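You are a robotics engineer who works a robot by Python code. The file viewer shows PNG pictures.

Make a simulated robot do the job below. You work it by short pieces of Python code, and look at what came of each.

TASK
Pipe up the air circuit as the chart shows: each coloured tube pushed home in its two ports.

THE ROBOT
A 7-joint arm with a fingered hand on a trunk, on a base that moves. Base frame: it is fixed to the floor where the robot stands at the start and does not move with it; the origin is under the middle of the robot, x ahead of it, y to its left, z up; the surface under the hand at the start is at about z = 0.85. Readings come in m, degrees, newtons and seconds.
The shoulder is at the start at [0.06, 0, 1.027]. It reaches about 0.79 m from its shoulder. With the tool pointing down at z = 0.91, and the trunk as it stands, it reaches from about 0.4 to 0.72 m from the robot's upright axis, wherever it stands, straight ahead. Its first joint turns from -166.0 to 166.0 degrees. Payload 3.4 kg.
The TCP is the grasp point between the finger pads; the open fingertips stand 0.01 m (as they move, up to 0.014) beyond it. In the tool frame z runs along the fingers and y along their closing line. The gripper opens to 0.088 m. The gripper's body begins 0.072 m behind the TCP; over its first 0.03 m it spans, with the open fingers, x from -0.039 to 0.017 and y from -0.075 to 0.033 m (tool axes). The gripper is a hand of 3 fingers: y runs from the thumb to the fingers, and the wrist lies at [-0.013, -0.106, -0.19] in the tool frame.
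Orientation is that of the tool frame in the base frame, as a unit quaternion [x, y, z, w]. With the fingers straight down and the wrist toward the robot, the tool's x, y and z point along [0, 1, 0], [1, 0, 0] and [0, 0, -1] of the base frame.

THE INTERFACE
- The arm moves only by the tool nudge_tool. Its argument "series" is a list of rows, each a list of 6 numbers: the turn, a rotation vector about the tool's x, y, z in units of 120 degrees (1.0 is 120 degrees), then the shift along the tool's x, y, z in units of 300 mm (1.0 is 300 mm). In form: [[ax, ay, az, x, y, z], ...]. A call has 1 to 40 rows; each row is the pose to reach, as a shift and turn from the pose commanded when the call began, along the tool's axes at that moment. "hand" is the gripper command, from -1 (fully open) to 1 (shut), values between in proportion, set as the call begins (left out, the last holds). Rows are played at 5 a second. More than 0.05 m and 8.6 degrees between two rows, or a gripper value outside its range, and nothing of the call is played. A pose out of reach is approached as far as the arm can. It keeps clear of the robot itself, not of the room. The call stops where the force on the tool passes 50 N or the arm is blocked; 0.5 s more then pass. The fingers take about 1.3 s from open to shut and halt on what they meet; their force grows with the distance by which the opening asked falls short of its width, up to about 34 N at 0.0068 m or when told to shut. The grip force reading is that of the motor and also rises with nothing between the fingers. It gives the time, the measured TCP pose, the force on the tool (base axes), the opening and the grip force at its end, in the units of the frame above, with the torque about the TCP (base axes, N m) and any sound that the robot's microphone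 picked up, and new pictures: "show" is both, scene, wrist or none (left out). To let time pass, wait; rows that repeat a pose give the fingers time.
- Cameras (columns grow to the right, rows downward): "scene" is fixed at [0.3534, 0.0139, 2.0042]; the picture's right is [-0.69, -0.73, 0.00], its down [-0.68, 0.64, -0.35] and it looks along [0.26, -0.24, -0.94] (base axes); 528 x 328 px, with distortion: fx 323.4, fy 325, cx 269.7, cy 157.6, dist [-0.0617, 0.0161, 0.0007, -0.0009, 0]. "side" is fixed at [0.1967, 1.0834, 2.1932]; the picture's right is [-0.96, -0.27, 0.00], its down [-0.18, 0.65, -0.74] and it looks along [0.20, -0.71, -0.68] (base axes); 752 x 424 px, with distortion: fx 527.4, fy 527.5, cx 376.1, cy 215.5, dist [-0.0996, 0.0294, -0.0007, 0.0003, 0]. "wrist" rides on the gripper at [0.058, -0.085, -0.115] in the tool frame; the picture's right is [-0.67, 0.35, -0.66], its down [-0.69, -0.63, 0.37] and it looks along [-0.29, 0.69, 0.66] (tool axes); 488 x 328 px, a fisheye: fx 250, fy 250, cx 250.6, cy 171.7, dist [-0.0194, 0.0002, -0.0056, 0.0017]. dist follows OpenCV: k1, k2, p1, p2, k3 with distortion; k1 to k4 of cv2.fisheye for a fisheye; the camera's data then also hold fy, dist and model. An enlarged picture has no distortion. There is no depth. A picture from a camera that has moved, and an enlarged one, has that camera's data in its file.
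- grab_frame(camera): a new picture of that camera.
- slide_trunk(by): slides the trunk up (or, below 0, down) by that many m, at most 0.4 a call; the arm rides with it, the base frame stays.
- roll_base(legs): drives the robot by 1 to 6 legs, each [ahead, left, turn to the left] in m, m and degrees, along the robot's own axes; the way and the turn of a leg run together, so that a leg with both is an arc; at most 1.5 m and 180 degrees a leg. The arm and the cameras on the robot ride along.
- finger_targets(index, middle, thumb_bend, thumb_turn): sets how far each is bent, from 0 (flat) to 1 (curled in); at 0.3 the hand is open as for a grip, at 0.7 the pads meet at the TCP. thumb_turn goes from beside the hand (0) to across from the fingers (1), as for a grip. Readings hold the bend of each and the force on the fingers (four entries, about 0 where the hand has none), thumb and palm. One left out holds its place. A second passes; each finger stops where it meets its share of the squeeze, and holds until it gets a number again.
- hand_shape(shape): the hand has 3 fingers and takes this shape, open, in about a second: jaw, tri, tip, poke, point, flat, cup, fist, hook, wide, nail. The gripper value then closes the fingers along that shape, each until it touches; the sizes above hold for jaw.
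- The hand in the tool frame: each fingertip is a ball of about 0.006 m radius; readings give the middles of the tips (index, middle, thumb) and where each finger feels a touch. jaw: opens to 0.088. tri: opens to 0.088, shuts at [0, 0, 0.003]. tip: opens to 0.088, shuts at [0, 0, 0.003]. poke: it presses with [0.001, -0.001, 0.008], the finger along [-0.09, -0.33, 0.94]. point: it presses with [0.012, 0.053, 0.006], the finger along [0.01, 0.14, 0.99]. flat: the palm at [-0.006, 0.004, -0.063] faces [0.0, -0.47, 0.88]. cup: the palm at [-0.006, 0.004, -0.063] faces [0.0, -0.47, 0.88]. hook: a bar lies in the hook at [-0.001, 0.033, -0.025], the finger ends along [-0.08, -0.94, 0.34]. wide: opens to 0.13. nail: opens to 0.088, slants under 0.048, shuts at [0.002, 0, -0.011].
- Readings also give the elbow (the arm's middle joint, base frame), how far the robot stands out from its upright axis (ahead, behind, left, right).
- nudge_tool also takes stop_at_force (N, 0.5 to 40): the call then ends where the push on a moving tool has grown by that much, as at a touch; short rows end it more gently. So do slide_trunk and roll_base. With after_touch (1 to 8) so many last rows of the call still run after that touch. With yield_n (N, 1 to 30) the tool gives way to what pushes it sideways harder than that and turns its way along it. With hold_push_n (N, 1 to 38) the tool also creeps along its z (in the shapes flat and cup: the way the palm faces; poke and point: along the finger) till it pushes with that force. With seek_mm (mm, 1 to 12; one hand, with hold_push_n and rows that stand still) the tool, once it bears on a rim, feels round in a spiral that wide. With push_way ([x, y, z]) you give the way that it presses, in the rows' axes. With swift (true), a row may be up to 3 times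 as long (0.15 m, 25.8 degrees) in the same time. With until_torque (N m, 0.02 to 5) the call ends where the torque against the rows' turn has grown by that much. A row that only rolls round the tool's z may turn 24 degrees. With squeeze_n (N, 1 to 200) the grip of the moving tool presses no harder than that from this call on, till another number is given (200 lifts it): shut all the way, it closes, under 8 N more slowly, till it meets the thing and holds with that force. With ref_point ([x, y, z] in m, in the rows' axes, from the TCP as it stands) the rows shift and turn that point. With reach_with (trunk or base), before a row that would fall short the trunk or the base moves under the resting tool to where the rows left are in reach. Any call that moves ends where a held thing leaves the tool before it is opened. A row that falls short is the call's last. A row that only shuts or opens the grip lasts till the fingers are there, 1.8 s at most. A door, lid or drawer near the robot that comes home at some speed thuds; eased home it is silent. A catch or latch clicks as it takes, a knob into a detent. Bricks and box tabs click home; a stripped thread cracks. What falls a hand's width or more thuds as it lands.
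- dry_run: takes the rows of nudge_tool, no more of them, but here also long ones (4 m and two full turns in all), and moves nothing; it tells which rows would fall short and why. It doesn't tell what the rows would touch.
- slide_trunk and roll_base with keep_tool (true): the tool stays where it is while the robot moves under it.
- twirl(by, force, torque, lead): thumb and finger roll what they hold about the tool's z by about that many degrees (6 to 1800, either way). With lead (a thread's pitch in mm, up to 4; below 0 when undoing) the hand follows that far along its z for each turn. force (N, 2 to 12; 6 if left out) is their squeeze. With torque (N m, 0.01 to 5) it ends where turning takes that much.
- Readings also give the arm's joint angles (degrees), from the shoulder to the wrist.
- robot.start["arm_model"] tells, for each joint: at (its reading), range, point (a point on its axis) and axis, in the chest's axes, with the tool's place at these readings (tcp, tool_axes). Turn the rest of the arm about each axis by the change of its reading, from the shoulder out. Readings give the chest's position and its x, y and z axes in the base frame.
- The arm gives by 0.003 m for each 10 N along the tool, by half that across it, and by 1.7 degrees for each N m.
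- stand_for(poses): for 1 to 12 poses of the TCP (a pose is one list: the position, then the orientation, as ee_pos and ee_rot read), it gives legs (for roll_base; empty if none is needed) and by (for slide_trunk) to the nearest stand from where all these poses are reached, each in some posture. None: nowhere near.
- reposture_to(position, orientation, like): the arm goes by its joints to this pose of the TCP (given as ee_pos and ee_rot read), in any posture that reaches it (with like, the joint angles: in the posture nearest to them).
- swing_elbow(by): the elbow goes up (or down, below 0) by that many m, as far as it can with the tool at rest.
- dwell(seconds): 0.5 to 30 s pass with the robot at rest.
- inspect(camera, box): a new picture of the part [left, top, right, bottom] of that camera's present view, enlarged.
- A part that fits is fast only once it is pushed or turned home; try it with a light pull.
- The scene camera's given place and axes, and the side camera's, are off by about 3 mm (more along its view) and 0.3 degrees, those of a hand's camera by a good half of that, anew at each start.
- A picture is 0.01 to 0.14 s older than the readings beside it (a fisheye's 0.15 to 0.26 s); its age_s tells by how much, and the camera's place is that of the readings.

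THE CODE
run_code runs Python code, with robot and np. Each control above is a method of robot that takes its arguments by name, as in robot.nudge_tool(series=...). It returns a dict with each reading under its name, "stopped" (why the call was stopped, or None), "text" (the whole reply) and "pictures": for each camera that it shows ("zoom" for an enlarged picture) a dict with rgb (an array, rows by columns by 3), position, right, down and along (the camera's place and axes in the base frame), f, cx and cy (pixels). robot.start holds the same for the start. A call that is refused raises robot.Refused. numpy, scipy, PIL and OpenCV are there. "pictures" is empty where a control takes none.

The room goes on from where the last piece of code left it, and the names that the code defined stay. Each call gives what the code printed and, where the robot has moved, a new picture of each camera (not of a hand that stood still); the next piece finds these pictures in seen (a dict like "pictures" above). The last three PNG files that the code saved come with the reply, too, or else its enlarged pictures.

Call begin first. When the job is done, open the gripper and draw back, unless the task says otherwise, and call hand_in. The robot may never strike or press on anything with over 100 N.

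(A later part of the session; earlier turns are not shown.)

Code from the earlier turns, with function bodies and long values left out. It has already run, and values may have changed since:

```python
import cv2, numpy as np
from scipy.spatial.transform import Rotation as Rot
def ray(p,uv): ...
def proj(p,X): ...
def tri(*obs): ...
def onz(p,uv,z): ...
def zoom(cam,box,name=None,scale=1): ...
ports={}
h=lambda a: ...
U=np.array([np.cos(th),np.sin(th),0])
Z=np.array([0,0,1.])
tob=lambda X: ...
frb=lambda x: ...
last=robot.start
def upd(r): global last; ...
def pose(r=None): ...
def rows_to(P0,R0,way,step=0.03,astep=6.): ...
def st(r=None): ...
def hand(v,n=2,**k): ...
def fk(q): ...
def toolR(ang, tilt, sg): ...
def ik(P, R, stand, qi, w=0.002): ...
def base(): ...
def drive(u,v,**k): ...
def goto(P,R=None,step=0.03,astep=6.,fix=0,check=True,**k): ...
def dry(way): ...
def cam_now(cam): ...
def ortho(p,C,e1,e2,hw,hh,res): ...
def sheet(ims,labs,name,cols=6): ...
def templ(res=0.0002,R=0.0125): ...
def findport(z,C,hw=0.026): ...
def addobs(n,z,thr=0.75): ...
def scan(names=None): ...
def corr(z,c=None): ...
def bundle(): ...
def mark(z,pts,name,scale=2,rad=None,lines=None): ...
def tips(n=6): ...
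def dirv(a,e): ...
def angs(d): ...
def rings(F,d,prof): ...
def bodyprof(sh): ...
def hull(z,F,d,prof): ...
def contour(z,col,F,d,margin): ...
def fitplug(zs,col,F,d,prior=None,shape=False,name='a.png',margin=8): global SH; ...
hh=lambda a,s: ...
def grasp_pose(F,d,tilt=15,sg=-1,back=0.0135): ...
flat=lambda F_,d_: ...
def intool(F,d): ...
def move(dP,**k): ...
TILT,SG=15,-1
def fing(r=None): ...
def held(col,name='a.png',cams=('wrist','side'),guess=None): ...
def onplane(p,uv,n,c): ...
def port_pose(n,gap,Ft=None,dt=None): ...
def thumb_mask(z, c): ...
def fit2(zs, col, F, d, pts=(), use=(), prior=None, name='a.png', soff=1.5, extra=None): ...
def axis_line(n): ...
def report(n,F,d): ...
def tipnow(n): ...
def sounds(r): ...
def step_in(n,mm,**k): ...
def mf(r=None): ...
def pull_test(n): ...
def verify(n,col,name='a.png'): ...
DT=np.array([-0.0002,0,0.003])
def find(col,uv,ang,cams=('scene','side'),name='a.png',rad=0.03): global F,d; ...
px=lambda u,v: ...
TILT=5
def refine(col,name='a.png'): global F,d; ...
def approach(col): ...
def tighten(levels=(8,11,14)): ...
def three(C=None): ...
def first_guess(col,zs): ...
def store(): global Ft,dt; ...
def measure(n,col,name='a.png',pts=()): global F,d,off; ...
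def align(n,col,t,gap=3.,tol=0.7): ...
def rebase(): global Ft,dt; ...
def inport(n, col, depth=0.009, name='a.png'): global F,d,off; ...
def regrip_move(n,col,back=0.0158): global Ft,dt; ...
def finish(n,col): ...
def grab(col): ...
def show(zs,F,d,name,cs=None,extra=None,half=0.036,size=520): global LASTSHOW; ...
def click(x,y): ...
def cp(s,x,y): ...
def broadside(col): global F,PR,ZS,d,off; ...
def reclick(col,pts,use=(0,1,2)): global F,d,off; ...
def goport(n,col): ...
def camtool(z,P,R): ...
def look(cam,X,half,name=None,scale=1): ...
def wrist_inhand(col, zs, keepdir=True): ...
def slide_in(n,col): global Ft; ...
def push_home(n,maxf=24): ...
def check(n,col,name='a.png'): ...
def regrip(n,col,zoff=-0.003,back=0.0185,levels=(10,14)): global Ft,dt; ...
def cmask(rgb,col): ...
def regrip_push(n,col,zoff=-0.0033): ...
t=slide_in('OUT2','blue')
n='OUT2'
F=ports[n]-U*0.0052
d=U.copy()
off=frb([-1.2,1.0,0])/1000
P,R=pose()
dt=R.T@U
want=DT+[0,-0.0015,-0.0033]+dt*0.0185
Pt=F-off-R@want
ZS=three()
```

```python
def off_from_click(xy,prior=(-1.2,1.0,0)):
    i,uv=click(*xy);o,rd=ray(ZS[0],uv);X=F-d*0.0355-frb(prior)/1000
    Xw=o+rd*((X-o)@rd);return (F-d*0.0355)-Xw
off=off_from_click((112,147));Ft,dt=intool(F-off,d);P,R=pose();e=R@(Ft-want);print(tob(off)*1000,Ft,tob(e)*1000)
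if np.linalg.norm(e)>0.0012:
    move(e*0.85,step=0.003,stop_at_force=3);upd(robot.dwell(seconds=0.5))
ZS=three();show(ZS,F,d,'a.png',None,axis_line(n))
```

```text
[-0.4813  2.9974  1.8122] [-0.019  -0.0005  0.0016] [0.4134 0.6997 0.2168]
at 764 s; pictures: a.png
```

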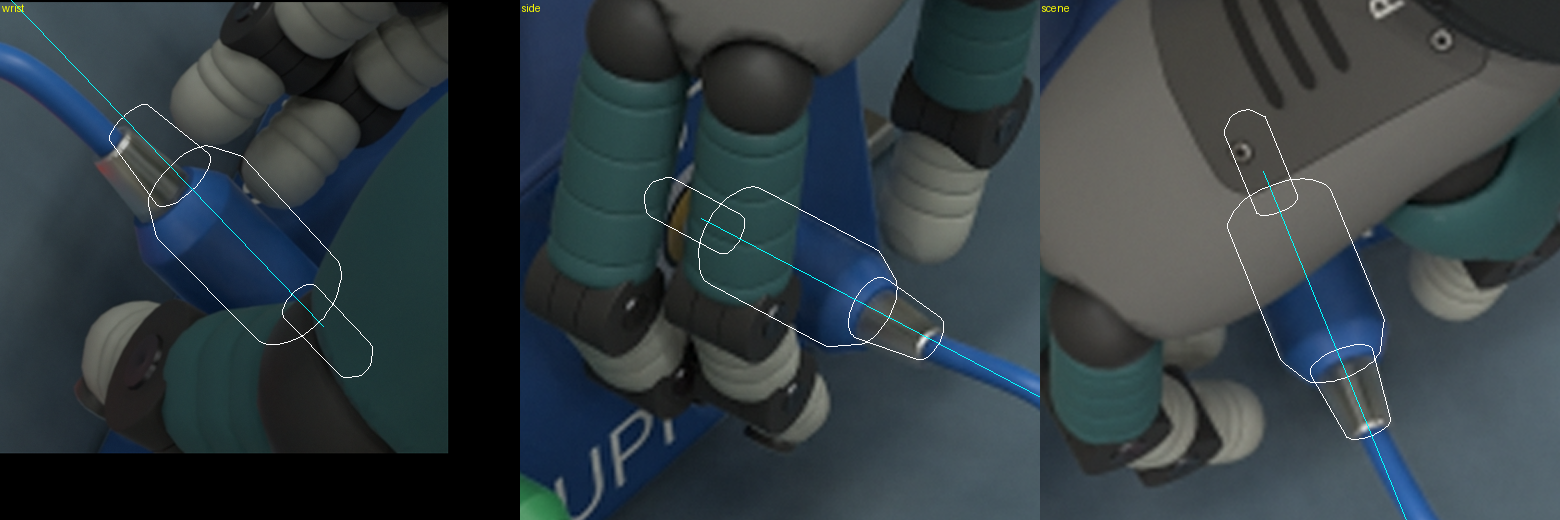

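```python
hand(1,6,squeeze_n=5);fing();tighten((10,14));st();rebase()
ok=push_home('OUT2');print('snap',ok);fing();zs=verify('OUT2','blue')
```

```text
w 0.0084 gf 5.3 ff [3.2, 3.2, 0.1, 0.0, 5.4, 0.1] tips [[0.0066, 0.0095, 0.0032], [-0.007, 0.0109, 0.0039], [-0.0002, -0.0132, 0.0035]] touch [[0.0054, 0.0051, 0.0027], [-0.0068, 0.0065, 0.0042], [0.0005, -0.0078, 0.0015]]
w 0.007 gf 14.2 ff [6.2, 7.5, 0.1, 0.0, 12.8, 0.1] tips [[0.0076, 0.0079, 0.004], [-0.0083, 0.0096, 0.0037], [-0.0007, -0.0117, 0.0025]] touch [[0.0047, 0.0047, 0.0026], [-0.0079, 0.0076, 0.0032], [-0.0002, -0.0076, 0.0025]]
t 767.5 uvz [0.8032 0.1468 0.8916] F(uvz) [-1.7  1.   0.5] w 0.007 gf 14.2 stop None
[9.2 0.5 0.3] F [-4.9  1.1  0.1] w 0.007 gf 14.0 ff [ 7.3  7.4 12.9] None
[ 8.8  1.  -0.3] F [-8.6  1.7 -0.2] w 0.0069 gf 13.8 ff [ 8.5  7.2 12.5] None
[9.2 1.  0.1] F [-10.4   1.1  -0.1] w 0.0066 gf 14.0 ff [ 9.8  7.4 12.8] None
[10.8  0.4  1.4] F [-14.9   1.3  -0.3] w 0.0065 gf 13.9 ff [10.8  6.7 13.5] None
[14.5 -0.8  0.7] F [-10.6   0.1   0.1] w 0.0066 gf 13.9 ff [ 9.2  7.1 13.6] None
  >> ['heard: snap']
[14.8 -0.7  0.9] F [-12.7  -0.4  -0.1] w 0.0065 gf 14.1 ff [ 9.7  6.6 13.9] None
snap True
w 0.0065 gf 14.1 ff [9.7, 6.6, 0.1, 0.1, 13.9, 0.0] tips [[0.007, 0.0088, 0.0045], [-0.007, 0.0094, 0.0044], [0.0003, -0.0118, 0.0034]] touch [[0.0066, 0.0063, 0.003], [-0.007, 0.0069, 0.0032], [-0.0004, -0.0081, 0.002]]
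at 774 s; pictures: scene, wrist, side, a.png
```

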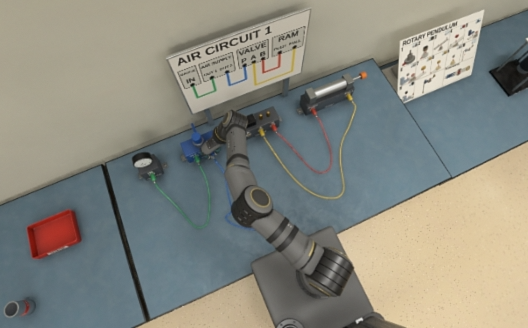

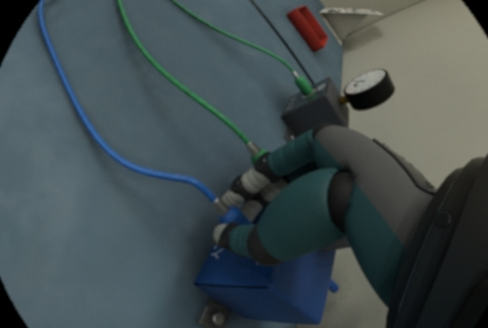

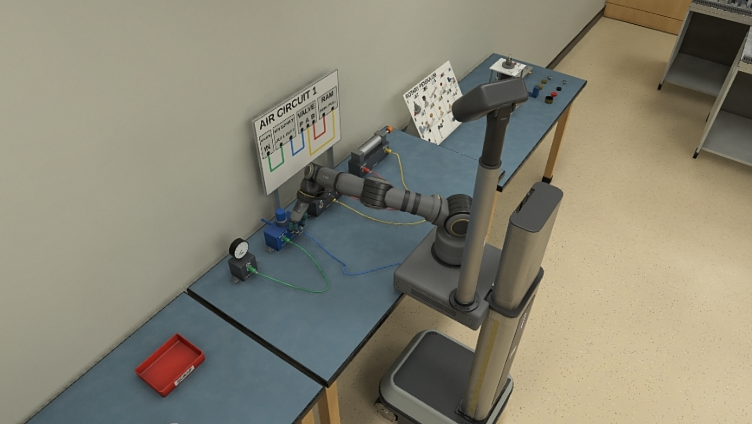

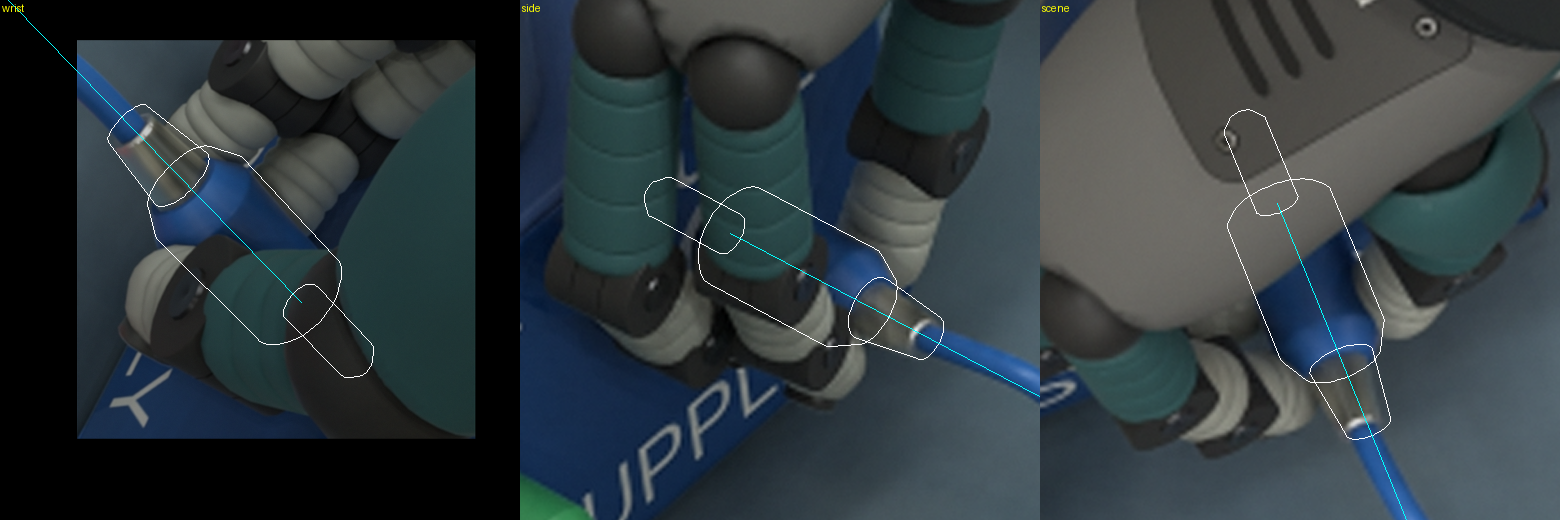

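```python
zs=finish('OUT2','blue')
goto(frb([0.68,0.1,1.1]),toolR(-20,TILT,SG),step=0.02)
drive(0.0,-0.02);drive(-0.05,-0.2);upd(robot.dwell(seconds=0.5));print(last['joint angles']);st()
zs=[corr(look(c,ports['OUT2']-U*0.012,10)) for c in('side','scene')];show(zs,ports['OUT2'],U,'b.png')
ca=corr(look('scene',frb([0.58,0.05,0.86]),60,'c.png',2))
```

```text
[14.5 -0.8  1. ] F [-9.9  0.4 -0.6] w 0.0065 gf 14.4 ff [ 9.1  6.9 13.6] None
[13.1  0.5  0.8] F [-2.3  0.5 -0.1] w 0.0065 gf 13.7 ff [ 7.   7.3 13.8] None
[12.8  0.3  0.4] F [-1.2 -0.2 -0.1] w 0.0065 gf 14.0 ff [ 6.5  7.3 13.9] None
[12.4 -1.2  0.2] F [ 1.7 -0.3 -0.1] w 0.0067 gf 14.0 ff [ 6.   7.1 14.2] None
[11.3 -0.6  0.3] F [ 5.  -0.5 -0.2] w 0.0067 gf 13.7 ff [ 5.5  7.3 13.6] None
[11.5 -0.5  0.4] F [ 4.2 -0.6  0.2] w 0.0066 gf 14.0 ff [ 6.   7.1 13.5] None
t 782.2 uvz [0.8056 0.1463 0.8924] F(uvz) [ 0.   0.5 -0.7] w 0.0232 gf 0.1 stop None
t 787.4 uvz [0.7602 0.1473 0.955 ] F(uvz) [-0.5  0.3 -0.1] w 0.027 gf 0.0 stop None
base [ 0.0007 -0.0203 -0.21  ] None
base [-0.0539 -0.2056 -0.41  ] None
[104.3, -34.4, 88.7, 106.3, -106.7, -79.1, 75.3]
t 794.2 uvz [ 0.4056 -0.0883  1.0986] F(uvz) [ 0.7 -0.2  0. ] w 0.0273 gf 0.0 stop None
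at 794 s; pictures: scene, wrist, side, a.png, b.png, c.png
```

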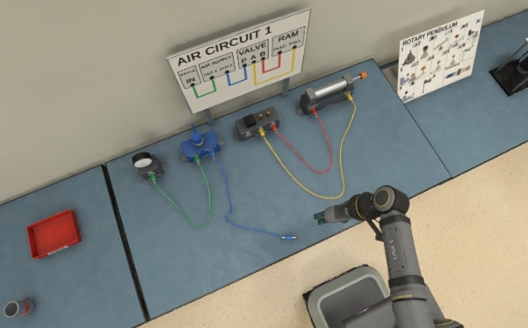

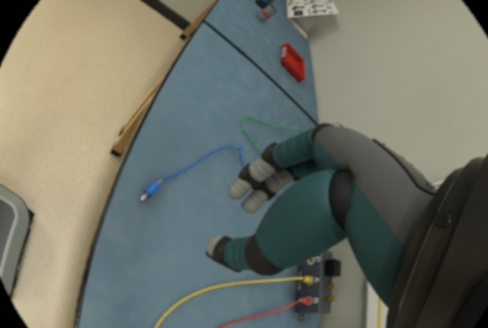

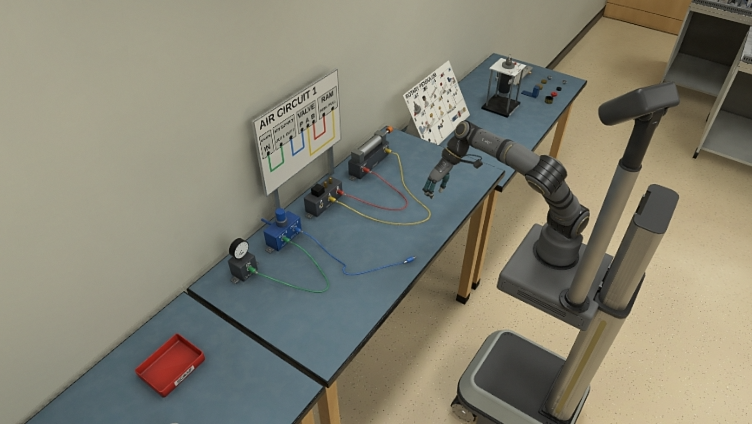

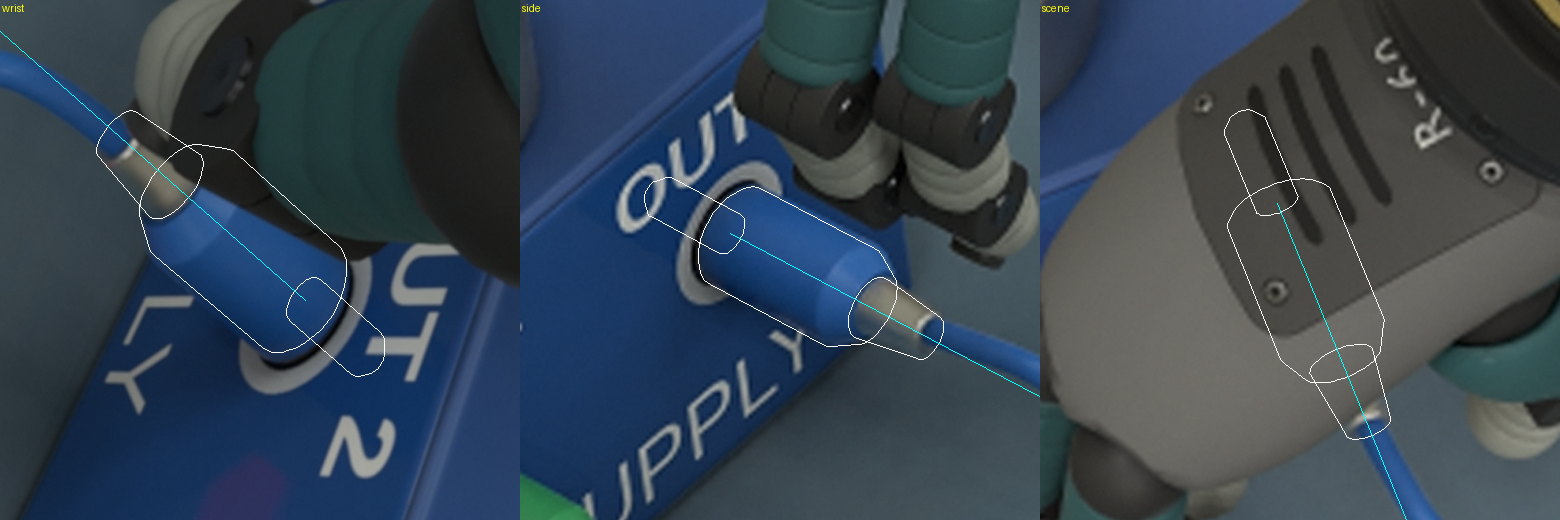

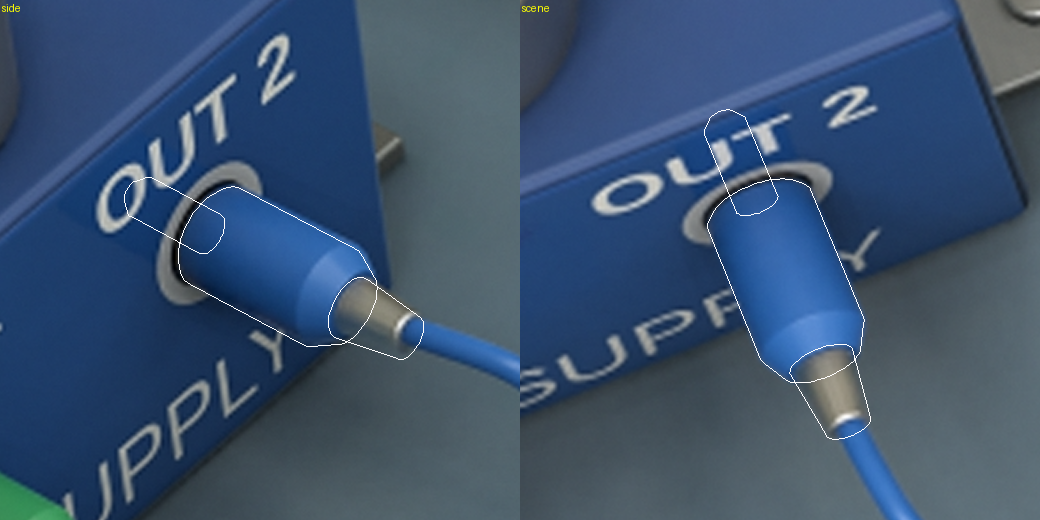

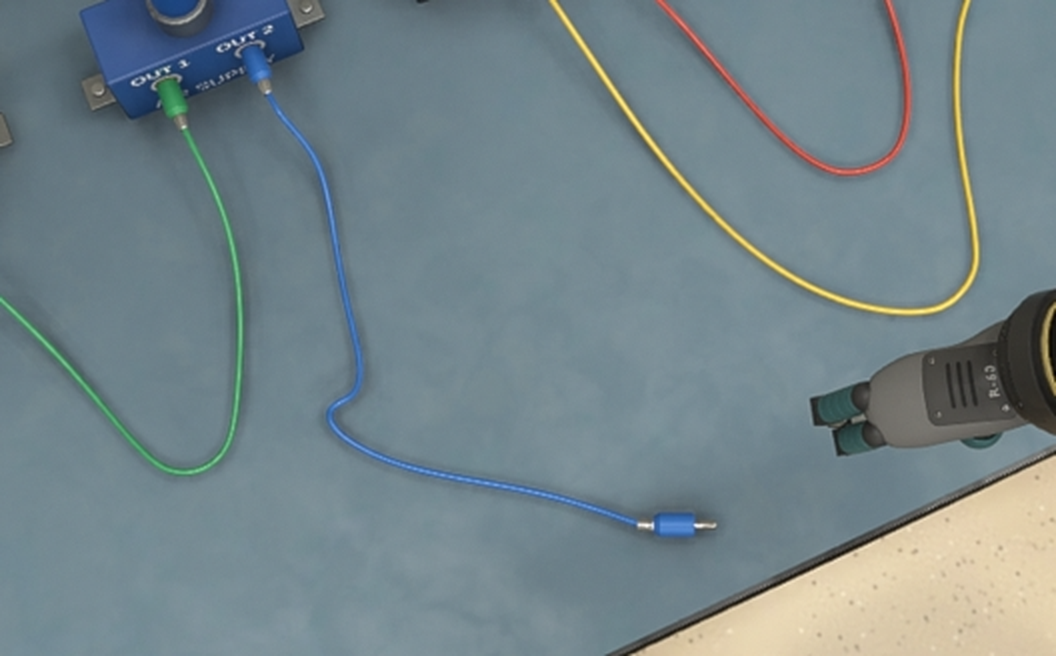

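```python
find('blue',px(288.5,237),-115,name='b.png')
Pg,Rg=grasp_pose(F,d,TILT,SG)
drive(-0.06,-0.05);b=base();stand=(b[0],b[1],b[2],1.1165)
Pup=Pg+Z*0.2
qq,e,el=ik(Pup,Rg,stand,np.array([-20,20,-10,110,10,50,50.]));print(qq.round(0),e,el)
q2=qq.copy()
for Pq,a,sd_ in[(Pg,-115,stand),(frb([0.55,-0.06,0.92]),-70,stand),(frb([0.65,-0.04,0.92]),-30,(0.1,-0.08,0,1.1165)),(frb([0.73,0.02,0.9]),42,(0.22,-0.1,0,1.1165)),(frb([0.81,0,0.9]),0,(0.22,-0.1,0,1.1165))]:
    q2,e,el=ik(Pq,toolR(a,TILT,SG),sd_,q2);print(a,q2.round(0),round(e,3),el)
goto(pose()[0]+Z*0.05,step=0.02)
try:
    r=upd(robot.reposture_to(position=[float(a) for a in Pup+Z*0.05],orientation=[float(a) for a in Rot.from_matrix(Rg).as_quat()],like=[float(a) for a in qq]));st();print(r['joint angles'])
except robot.Refused as ex: print('refused',ex)
```

```text
blue at [0.4213 0.0023 0.8604] ang [-113.8   -0. ]
base [-0.0561 -0.0506 -0.41  ] None
[-28.   5.  -9. 114. -41.  43.  67.] 5.285739456957268e-06 [ 0.0576 -0.0294  1.3731]
-115 [-57.  43. -41. 119. -42.   8.  93.] 0.0 [0.1314 0.1005 1.2898]
-70 [-32.  53. -51.  92. -88. -40.  94.] 0.0 [0.2074 0.0431 1.2545]
-30 [-28.  49. -46.  96. -94. -61.  60.] 0.0 [ 0.3583 -0.0015  1.271 ]
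42 [ -26.   64.  -39.   65. -117.  -93.   27.] 0.0 [ 0.5117 -0.0122  1.2056]
0 [ -20.   66.  -39.   62. -103.  -77.   57.] 0.0 [ 0.5217 -0.0357  1.1991]
t 800.7 uvz [0.4268 0.0146 1.1131] F(uvz) [0.3 0.  0.5] w 0.0273 gf 0.1 stop None
[-9.9, 1.9, 9.2, 107.7, -37.3, 50.1, 60.2]
at 801 s; pictures: scene, wrist, side, b.png
```

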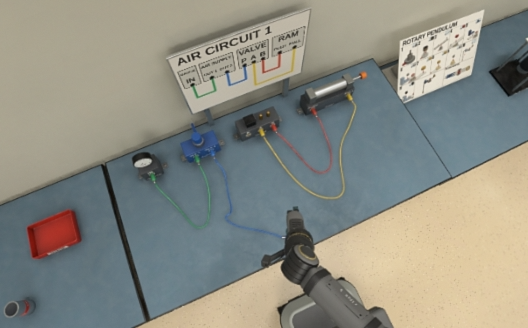

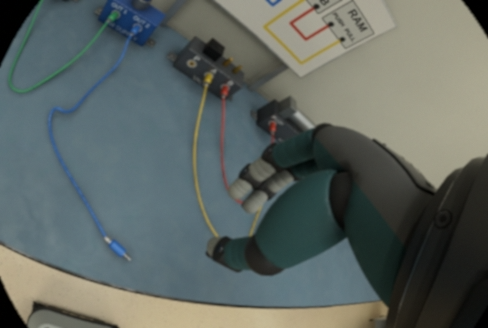

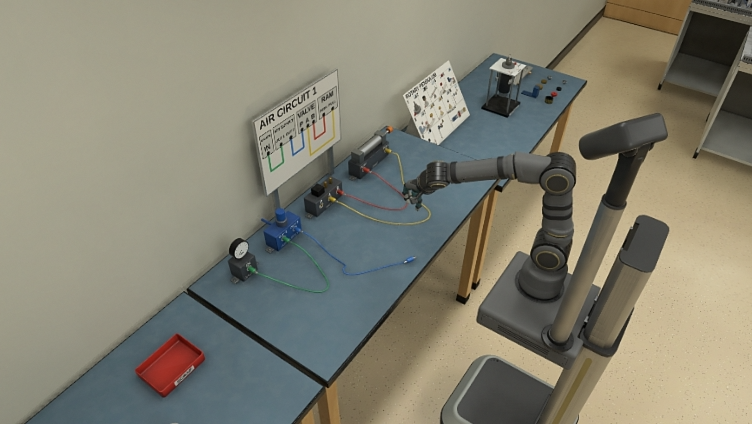

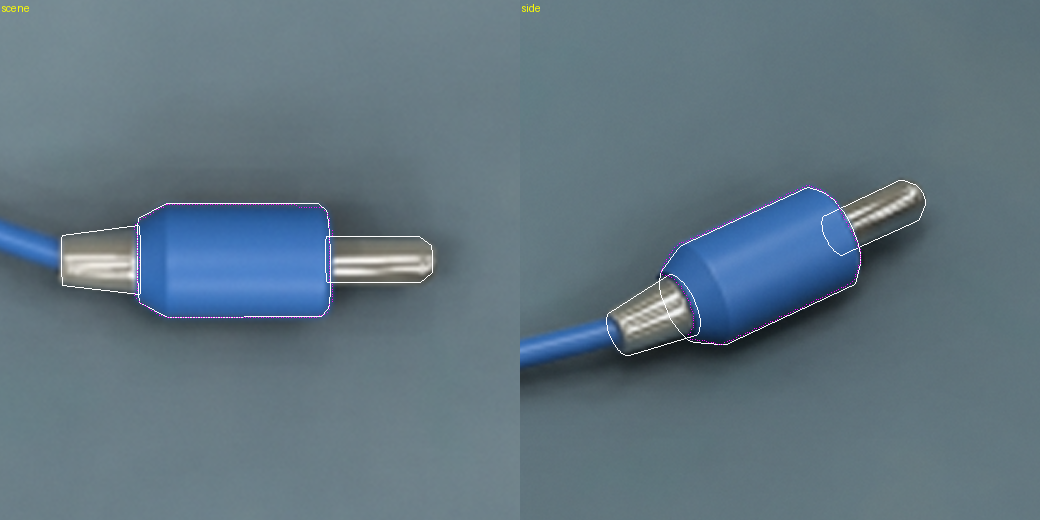

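```python
drive(-0.14,-0.03,keep_tool=True)
print(dry([(Pg+Z*0.08,Rg),(Pg,Rg)]))
goto(Pg+Z*0.08,Rg,step=0.02)
approach('blue')
```

```text
base [-0.1426 -0.0282 -0.41  ] None
every row is in reach
fingertips at the last pose, as now bent (base frame): [[0.427, -0.136, 0.858], [0.418, -0.146, 0.86], [0.392, -0.113, 0.86]]
plug [ 0.4237 -0.      0.8601] [-113.5   -0. ] err tool mm [ 2.8  0.7 30.3] rot [-0.1 -0.2  0.3]
plug [0.4228 0.0016 0.8601] [-113.4   -0. ] err tool mm [0.6 0.7 2.7] rot [-0.1 -0.2 -0.1]
t 809.9 uvz [0.4276 0.0144 0.8658] F(uvz) [-0.7  1.  -1.1] w 0.0273 gf 0.1 stop None
[-20.7, 44.6, -10.6, 97.7, -60.1, 20.5, 90.4]
at 810 s; pictures: scene, wrist, side, a.png
```

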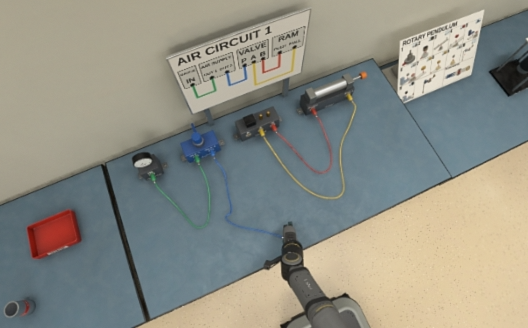

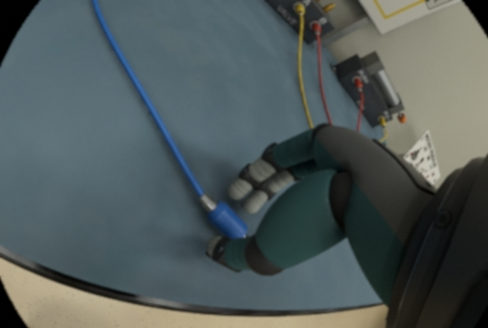

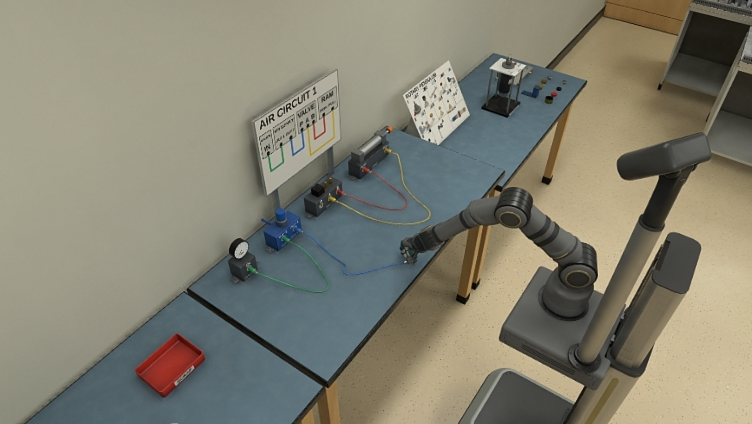

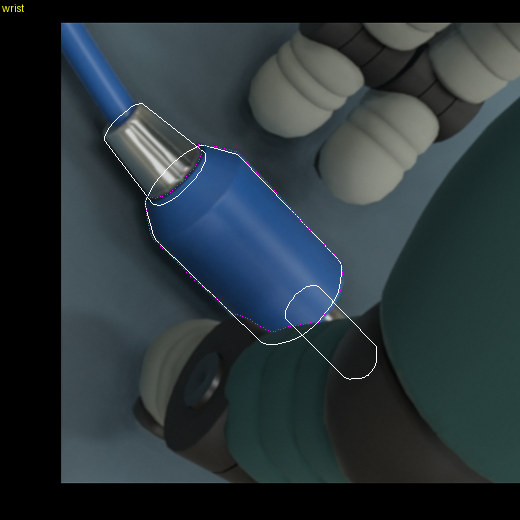

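```python
move(-d*0.0005)
grab('blue')
```

```text
t 813.9 uvz [0.4277 0.014  0.8605] F(uvz) [-1.3 -0.7  4.2] w 0.0249 gf 0.1 stop None
[2.8, 0.1, 0.0, 0.0, 1.1, 0.0]
plug [0.4224 0.0019 0.8601] [-113.4   -0. ] err tool mm [ 0.5 -0.  -2.6] rot [ 0.   0.1 -0.2]
t 815.7 uvz [0.4283 0.0138 0.8612] F(uvz) [ 2.2 -0.4  3. ] w 0.008 gf 4.7 stop None
t 818.0 uvz [0.4285 0.0132 0.8699] F(uvz) [-0.3  0.4  0.5] w 0.0083 gf 5.7 stop None
w 0.0083 gf 5.7 ff [2.7, 4.0, 0.0, 0.0, 6.6, 0.0] tips [[0.0082, 0.0114, 0.0036], [-0.0079, 0.0106, 0.0035], [0.0003, -0.0133, 0.0027]] touch [[0.0076, 0.0057, 0.0043], [-0.007, 0.0054, 0.004], [-0.0006, -0.0091, 0.0024]]
at 818 s; pictures: scene, wrist, side, b.png, a.png
```

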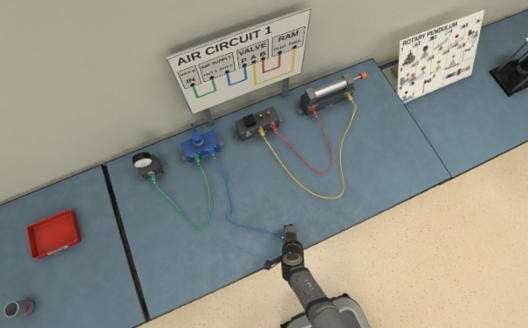

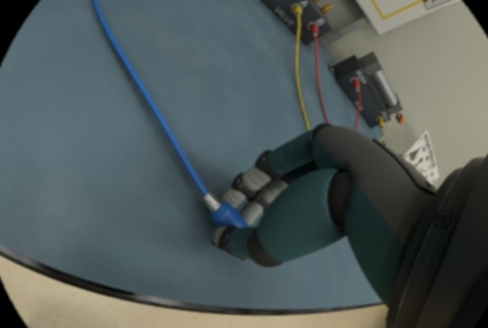

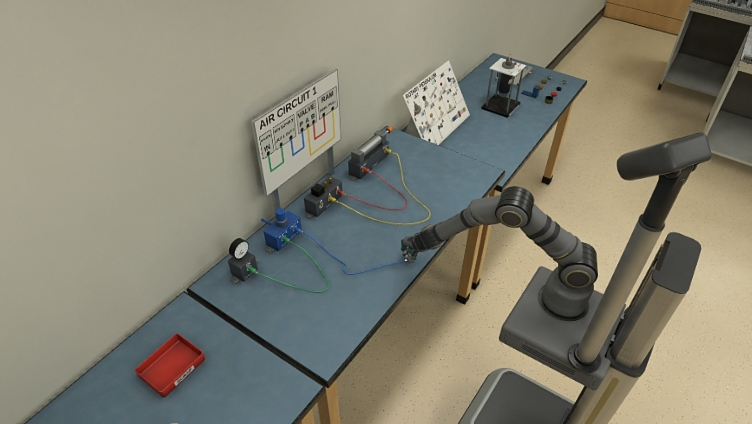

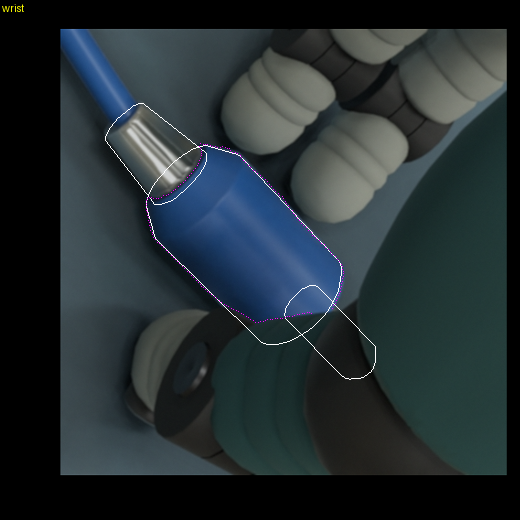

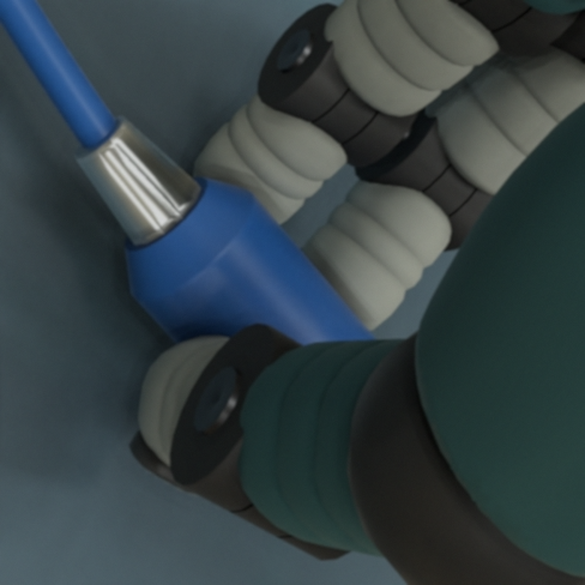

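```python
tighten((8,11))
move(Z*0.04,step=0.01)
drive(-0.06,-0.05,keep_tool=True)
goto(frb([0.52,-0.045,0.925]),toolR(-80,TILT,SG),step=0.01,astep=3);print(last['joint angles'])
drive(0.07,-0.08,keep_tool=True)
goto(frb([0.63,-0.04,0.925]),toolR(-40,TILT,SG),step=0.01,astep=3);print(last['joint angles']);fing()
drive(0.22,-0.12,keep_tool=True)
goto(frb([0.72,0.0,0.92]),toolR(0,TILT,SG),step=0.01,astep=3)
goto(frb([0.735,0.025,0.905]),toolR(38,TILT,SG),step=0.01,astep=3);upd(robot.dwell(seconds=0.7));st();fing();print(last['joint angles'])
broadside('blue')
```

```text
w 0.0069 gf 11.0 ff [5.1, 7.2, 0.0, 0.1, 12.3, 0.0] tips [[0.008, 0.01, 0.0045], [-0.0072, 0.0091, 0.0035], [0.0003, -0.0133, 0.0027]] touch [[0.0075, 0.0075, 0.0042], [-0.0068, 0.0057, 0.0032], [-0.0011, -0.0092, 0.0032]]
base [-0.0621 -0.0527 -0.11  ] None
[24.8, 37.6, 28.4, 100.8, -53.6, 12.5, 30.4]
base [ 0.0676 -0.0795 -0.11  ] None
[7.9, 37.0, 2.8, 96.2, -126.0, -32.8, 79.2]
w 0.0065 gf 11.6 ff [3.5, 8.2, 0.0, 0.0, 12.1, 0.1] tips [[0.0074, 0.0114, 0.0039], [-0.0072, 0.0091, 0.0035], [-0.0008, -0.0133, 0.0028]] touch [[0.0072, 0.007, 0.0039], [-0.007, 0.0056, 0.0044], [-0.0007, -0.0096, 0.0035]]
base [ 0.2231 -0.1178  0.09  ] None
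t 844.0 uvz [0.7348 0.0232 0.9044] F(uvz) [-0.   0.1 -0.2] w 0.0061 gf 11.3 stop None
w 0.0061 gf 11.3 ff [4.9, 6.7, 0.1, 0.0, 11.8, 0.0] tips [[0.0082, 0.0107, 0.0037], [-0.0079, 0.0089, 0.0033], [0.0, -0.0122, 0.0031]] touch [[0.0086, 0.0074, 0.0037], [-0.0077, 0.0055, 0.0043], [0.0001, -0.0088, 0.0029]]
[-6.4, 56.4, -0.5, 66.1, -145.5, -78.0, 42.9]
F [0.7456 0.0303 0.902 ] ang [34.1 -2.5] off [-0.3 -0.1  0.6] tool [-0.0129 -0.0012  0.0041] [-0.9891 -0.0674  0.1306]
at 844 s; pictures: scene, wrist, side, b.png
```

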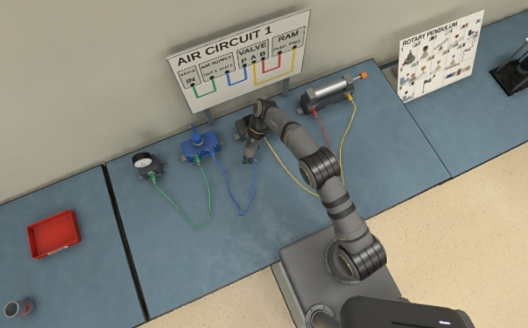

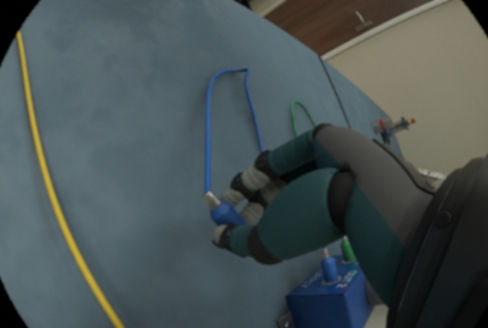

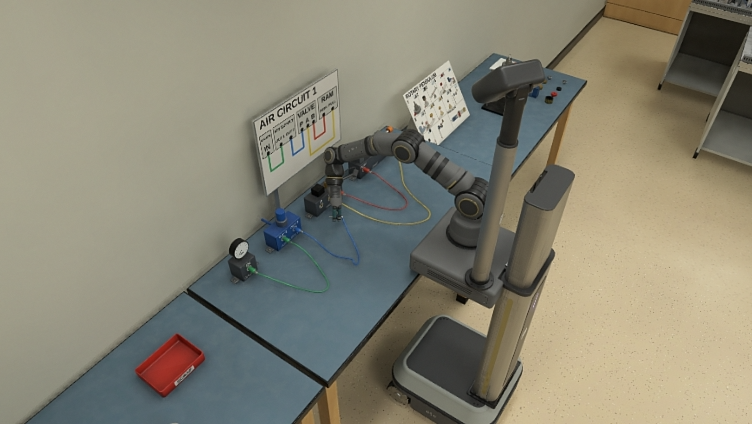

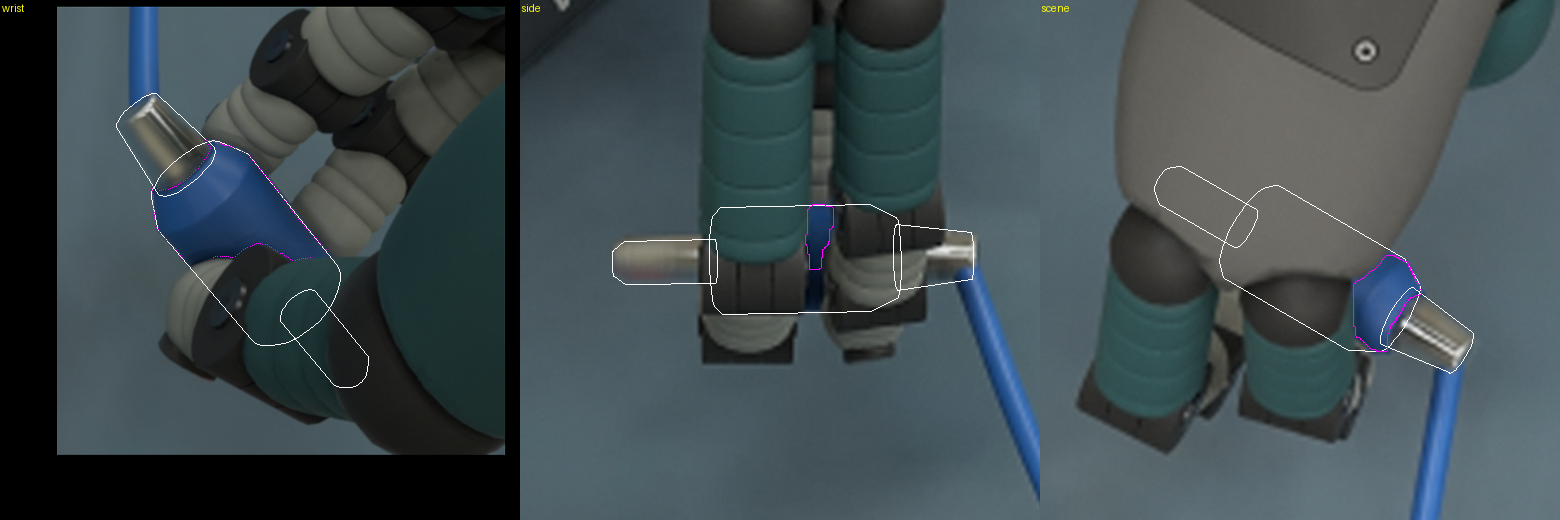

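```python
reclick('blue',[(14,612,260),(-35.5,974,252)],use=(0,2))
t,zs=goport('P','blue')
t=align('P','blue',t)
```

```text
F [0.7454 0.0304 0.9028] ang [34.3 -2.3] off [-0.5  0.   1.2] tool [-0.0129 -0.0012  0.0039] [-0.9899 -0.0628  0.1271]
F [ 0.8037 -0.0047  0.8959] ang [ 0.1 -0.6] off [-0.6 -0.9  0.6] tool [-0.0133 -0.0012  0.0036] [-0.9894 -0.0636  0.1307]
pin tip vs port (u,v,z mm) [-9.3 -1.   2.2] ang [ 0.1 -0.6]
t 848.8 uvz [ 0.7906 -0.0035  0.8972] F(uvz) [ 0.3  0.3 -0.1] w 0.0077 gf 10.7 stop None
w 0.0077 gf 10.7 ff [4.8, 7.3, 0.1, 0.0, 12.1, 0.0] tips [[0.0071, 0.0112, 0.004], [-0.0079, 0.0089, 0.0033], [-0.0008, -0.0124, 0.0026]] touch [[0.0081, 0.0065, 0.0041], [-0.0085, 0.0053, 0.0043], [-0.0013, -0.0084, 0.0033]]
[-3.7, 54.3, -4.5, 71.4, -131.4, -60.3, 57.6]
F [ 0.8076 -0.0034  0.8952] ang [ 0.1 -0.6] off [-0.6 -0.9 -0.1] tool [-0.0134 -0.0014  0.0039] [-0.9895 -0.0627  0.1299]
pin tip vs port (u,v,z mm) [-5.4  0.3  1.5] ang [ 0.1 -0.6]
F [ 0.8105 -0.0035  0.8931] ang [ 0.2 -0.6] off [-0.8 -1.5  0.5] tool [-0.0134 -0.0015  0.0037] [-0.9895 -0.0618  0.1306]
pin tip vs port (u,v,z mm) [-2.5  0.2 -0.6] ang [ 0.2 -0.6]
at 852 s; pictures: scene, wrist, side, b.png, a.png
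```

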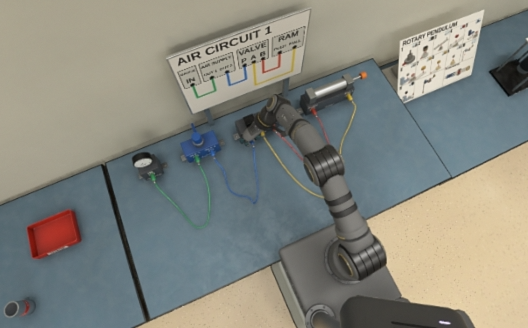

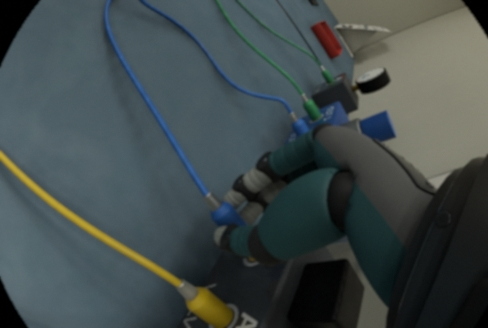

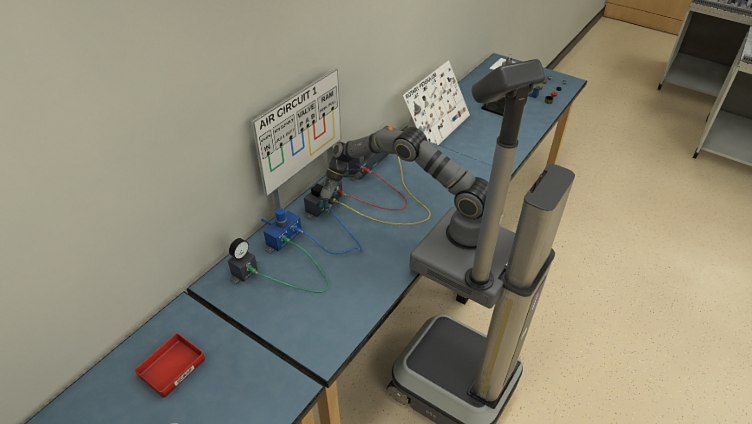

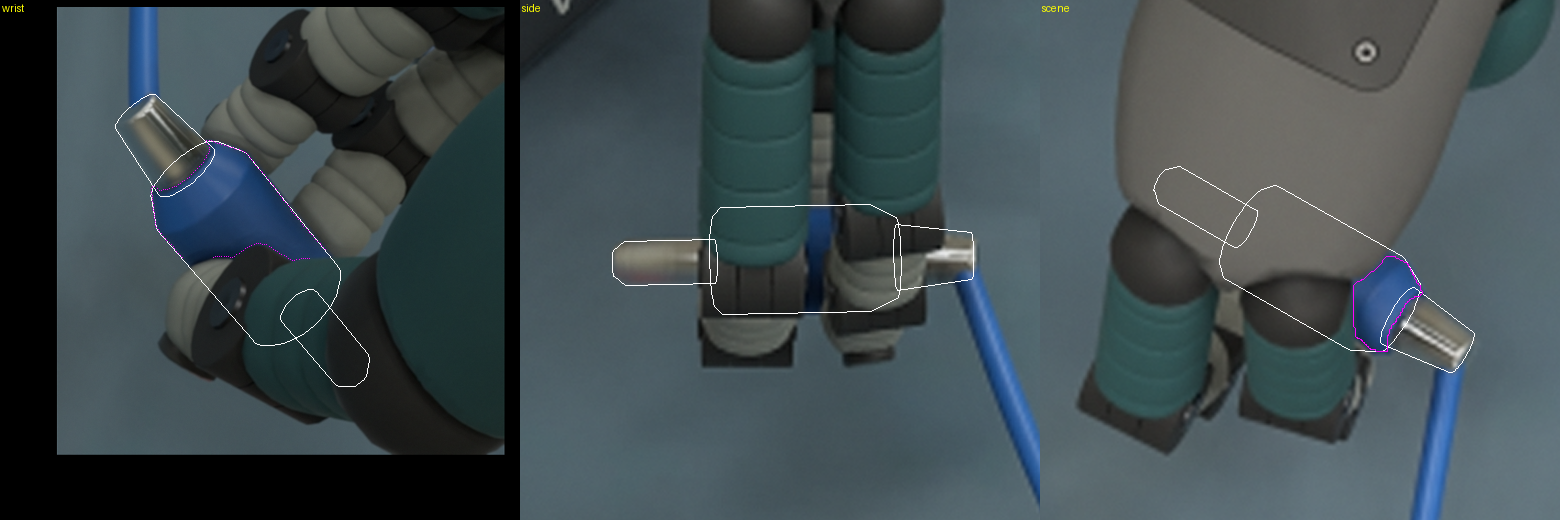

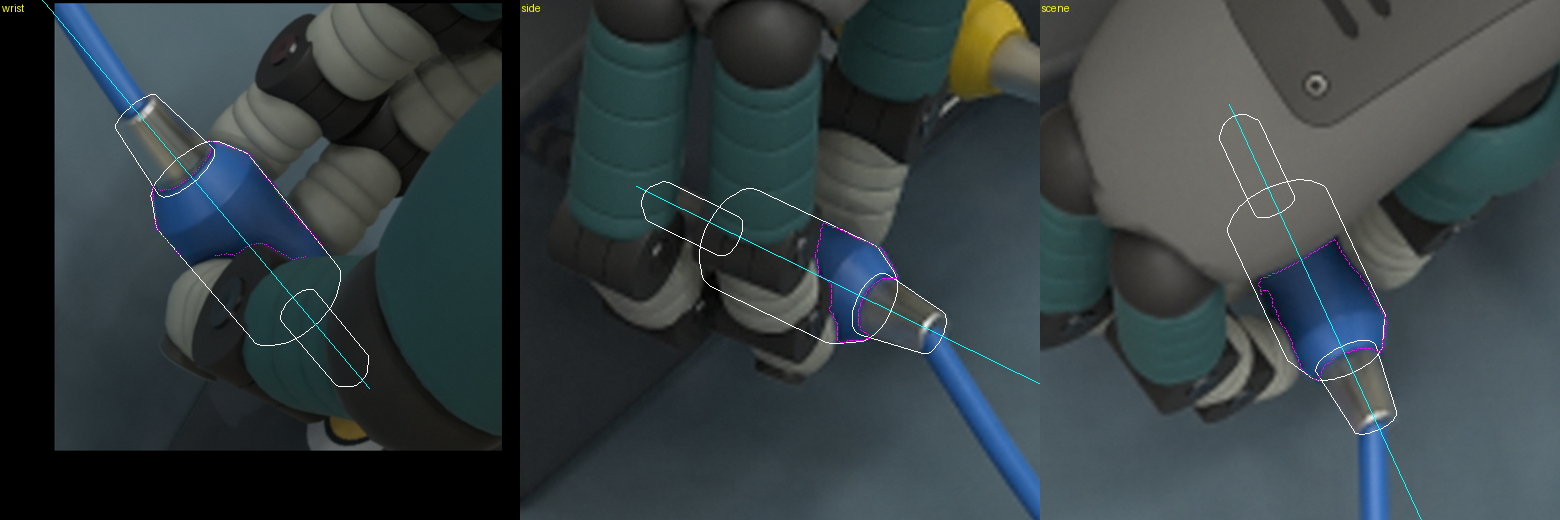

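```python
t=slide_in('P','blue')
print('t',t)
```

```text
[ 0.5 -2.  -2.3] F [ 0.1 -0.1  0.2] w 0.0059 gf 10.6 ff [ 4.7  7.2 12.1] None
[ 1.6 -1.4 -0.2] F [-0.  -0.3 -0.6] w 0.0059 gf 10.7 ff [ 4.7  7.3 12.1] None
[ 4.3 -2.4 -0.6] F [-2.6  0.1 -0.3] w 0.0065 gf 10.9 ff [ 5.8  6.6 12.2] None
[ 6.1 -1.5 -1.1] F [-4.6  0.6  0.4] w 0.0064 gf 10.8 ff [ 5.7  7.1 12.1] None
[10.2 -2.4 -1.8] F [-4.2  0.1  0.9] w 0.0063 gf 10.9 ff [ 5.1  8.2 12.8] None
[ 9.8 -1.3 -1.5] F [-5.1 -0.4  1.3] w 0.0063 gf 10.6 ff [ 5.4  7.4 13.3] None
[10.8  0.2 -0.1] F [-7.5 -1.1  1.2] w 0.0062 gf 11.2 ff [ 4.1  6.7 12.1] None
F [ 0.8217 -0.0027  0.8927] ang [-0.1 -0.5] off [-0.6 -1.1  0.3] tool [-0.0111 -0.0008  0.0041] [-0.9895 -0.0679  0.1278]
pin tip vs port (u,v,z mm) [ 8.7  1.  -1. ] ang [-0.1 -0.5]
w 0.0062 gf 10.6 ff [4.3, 6.8, 0.1, 0.1, 12.1, 0.0] tips [[0.0066, 0.0118, 0.0036], [-0.0054, 0.009, 0.0029], [0.0012, -0.0121, 0.0028]] touch [[0.0067, 0.0071, 0.0039], [-0.0057, 0.0057, 0.004], [0.0009, -0.0085, 0.0034]]
t [ 8.7233  0.9659 -0.9717]
at 860 s; pictures: scene, wrist, side, a.png
```

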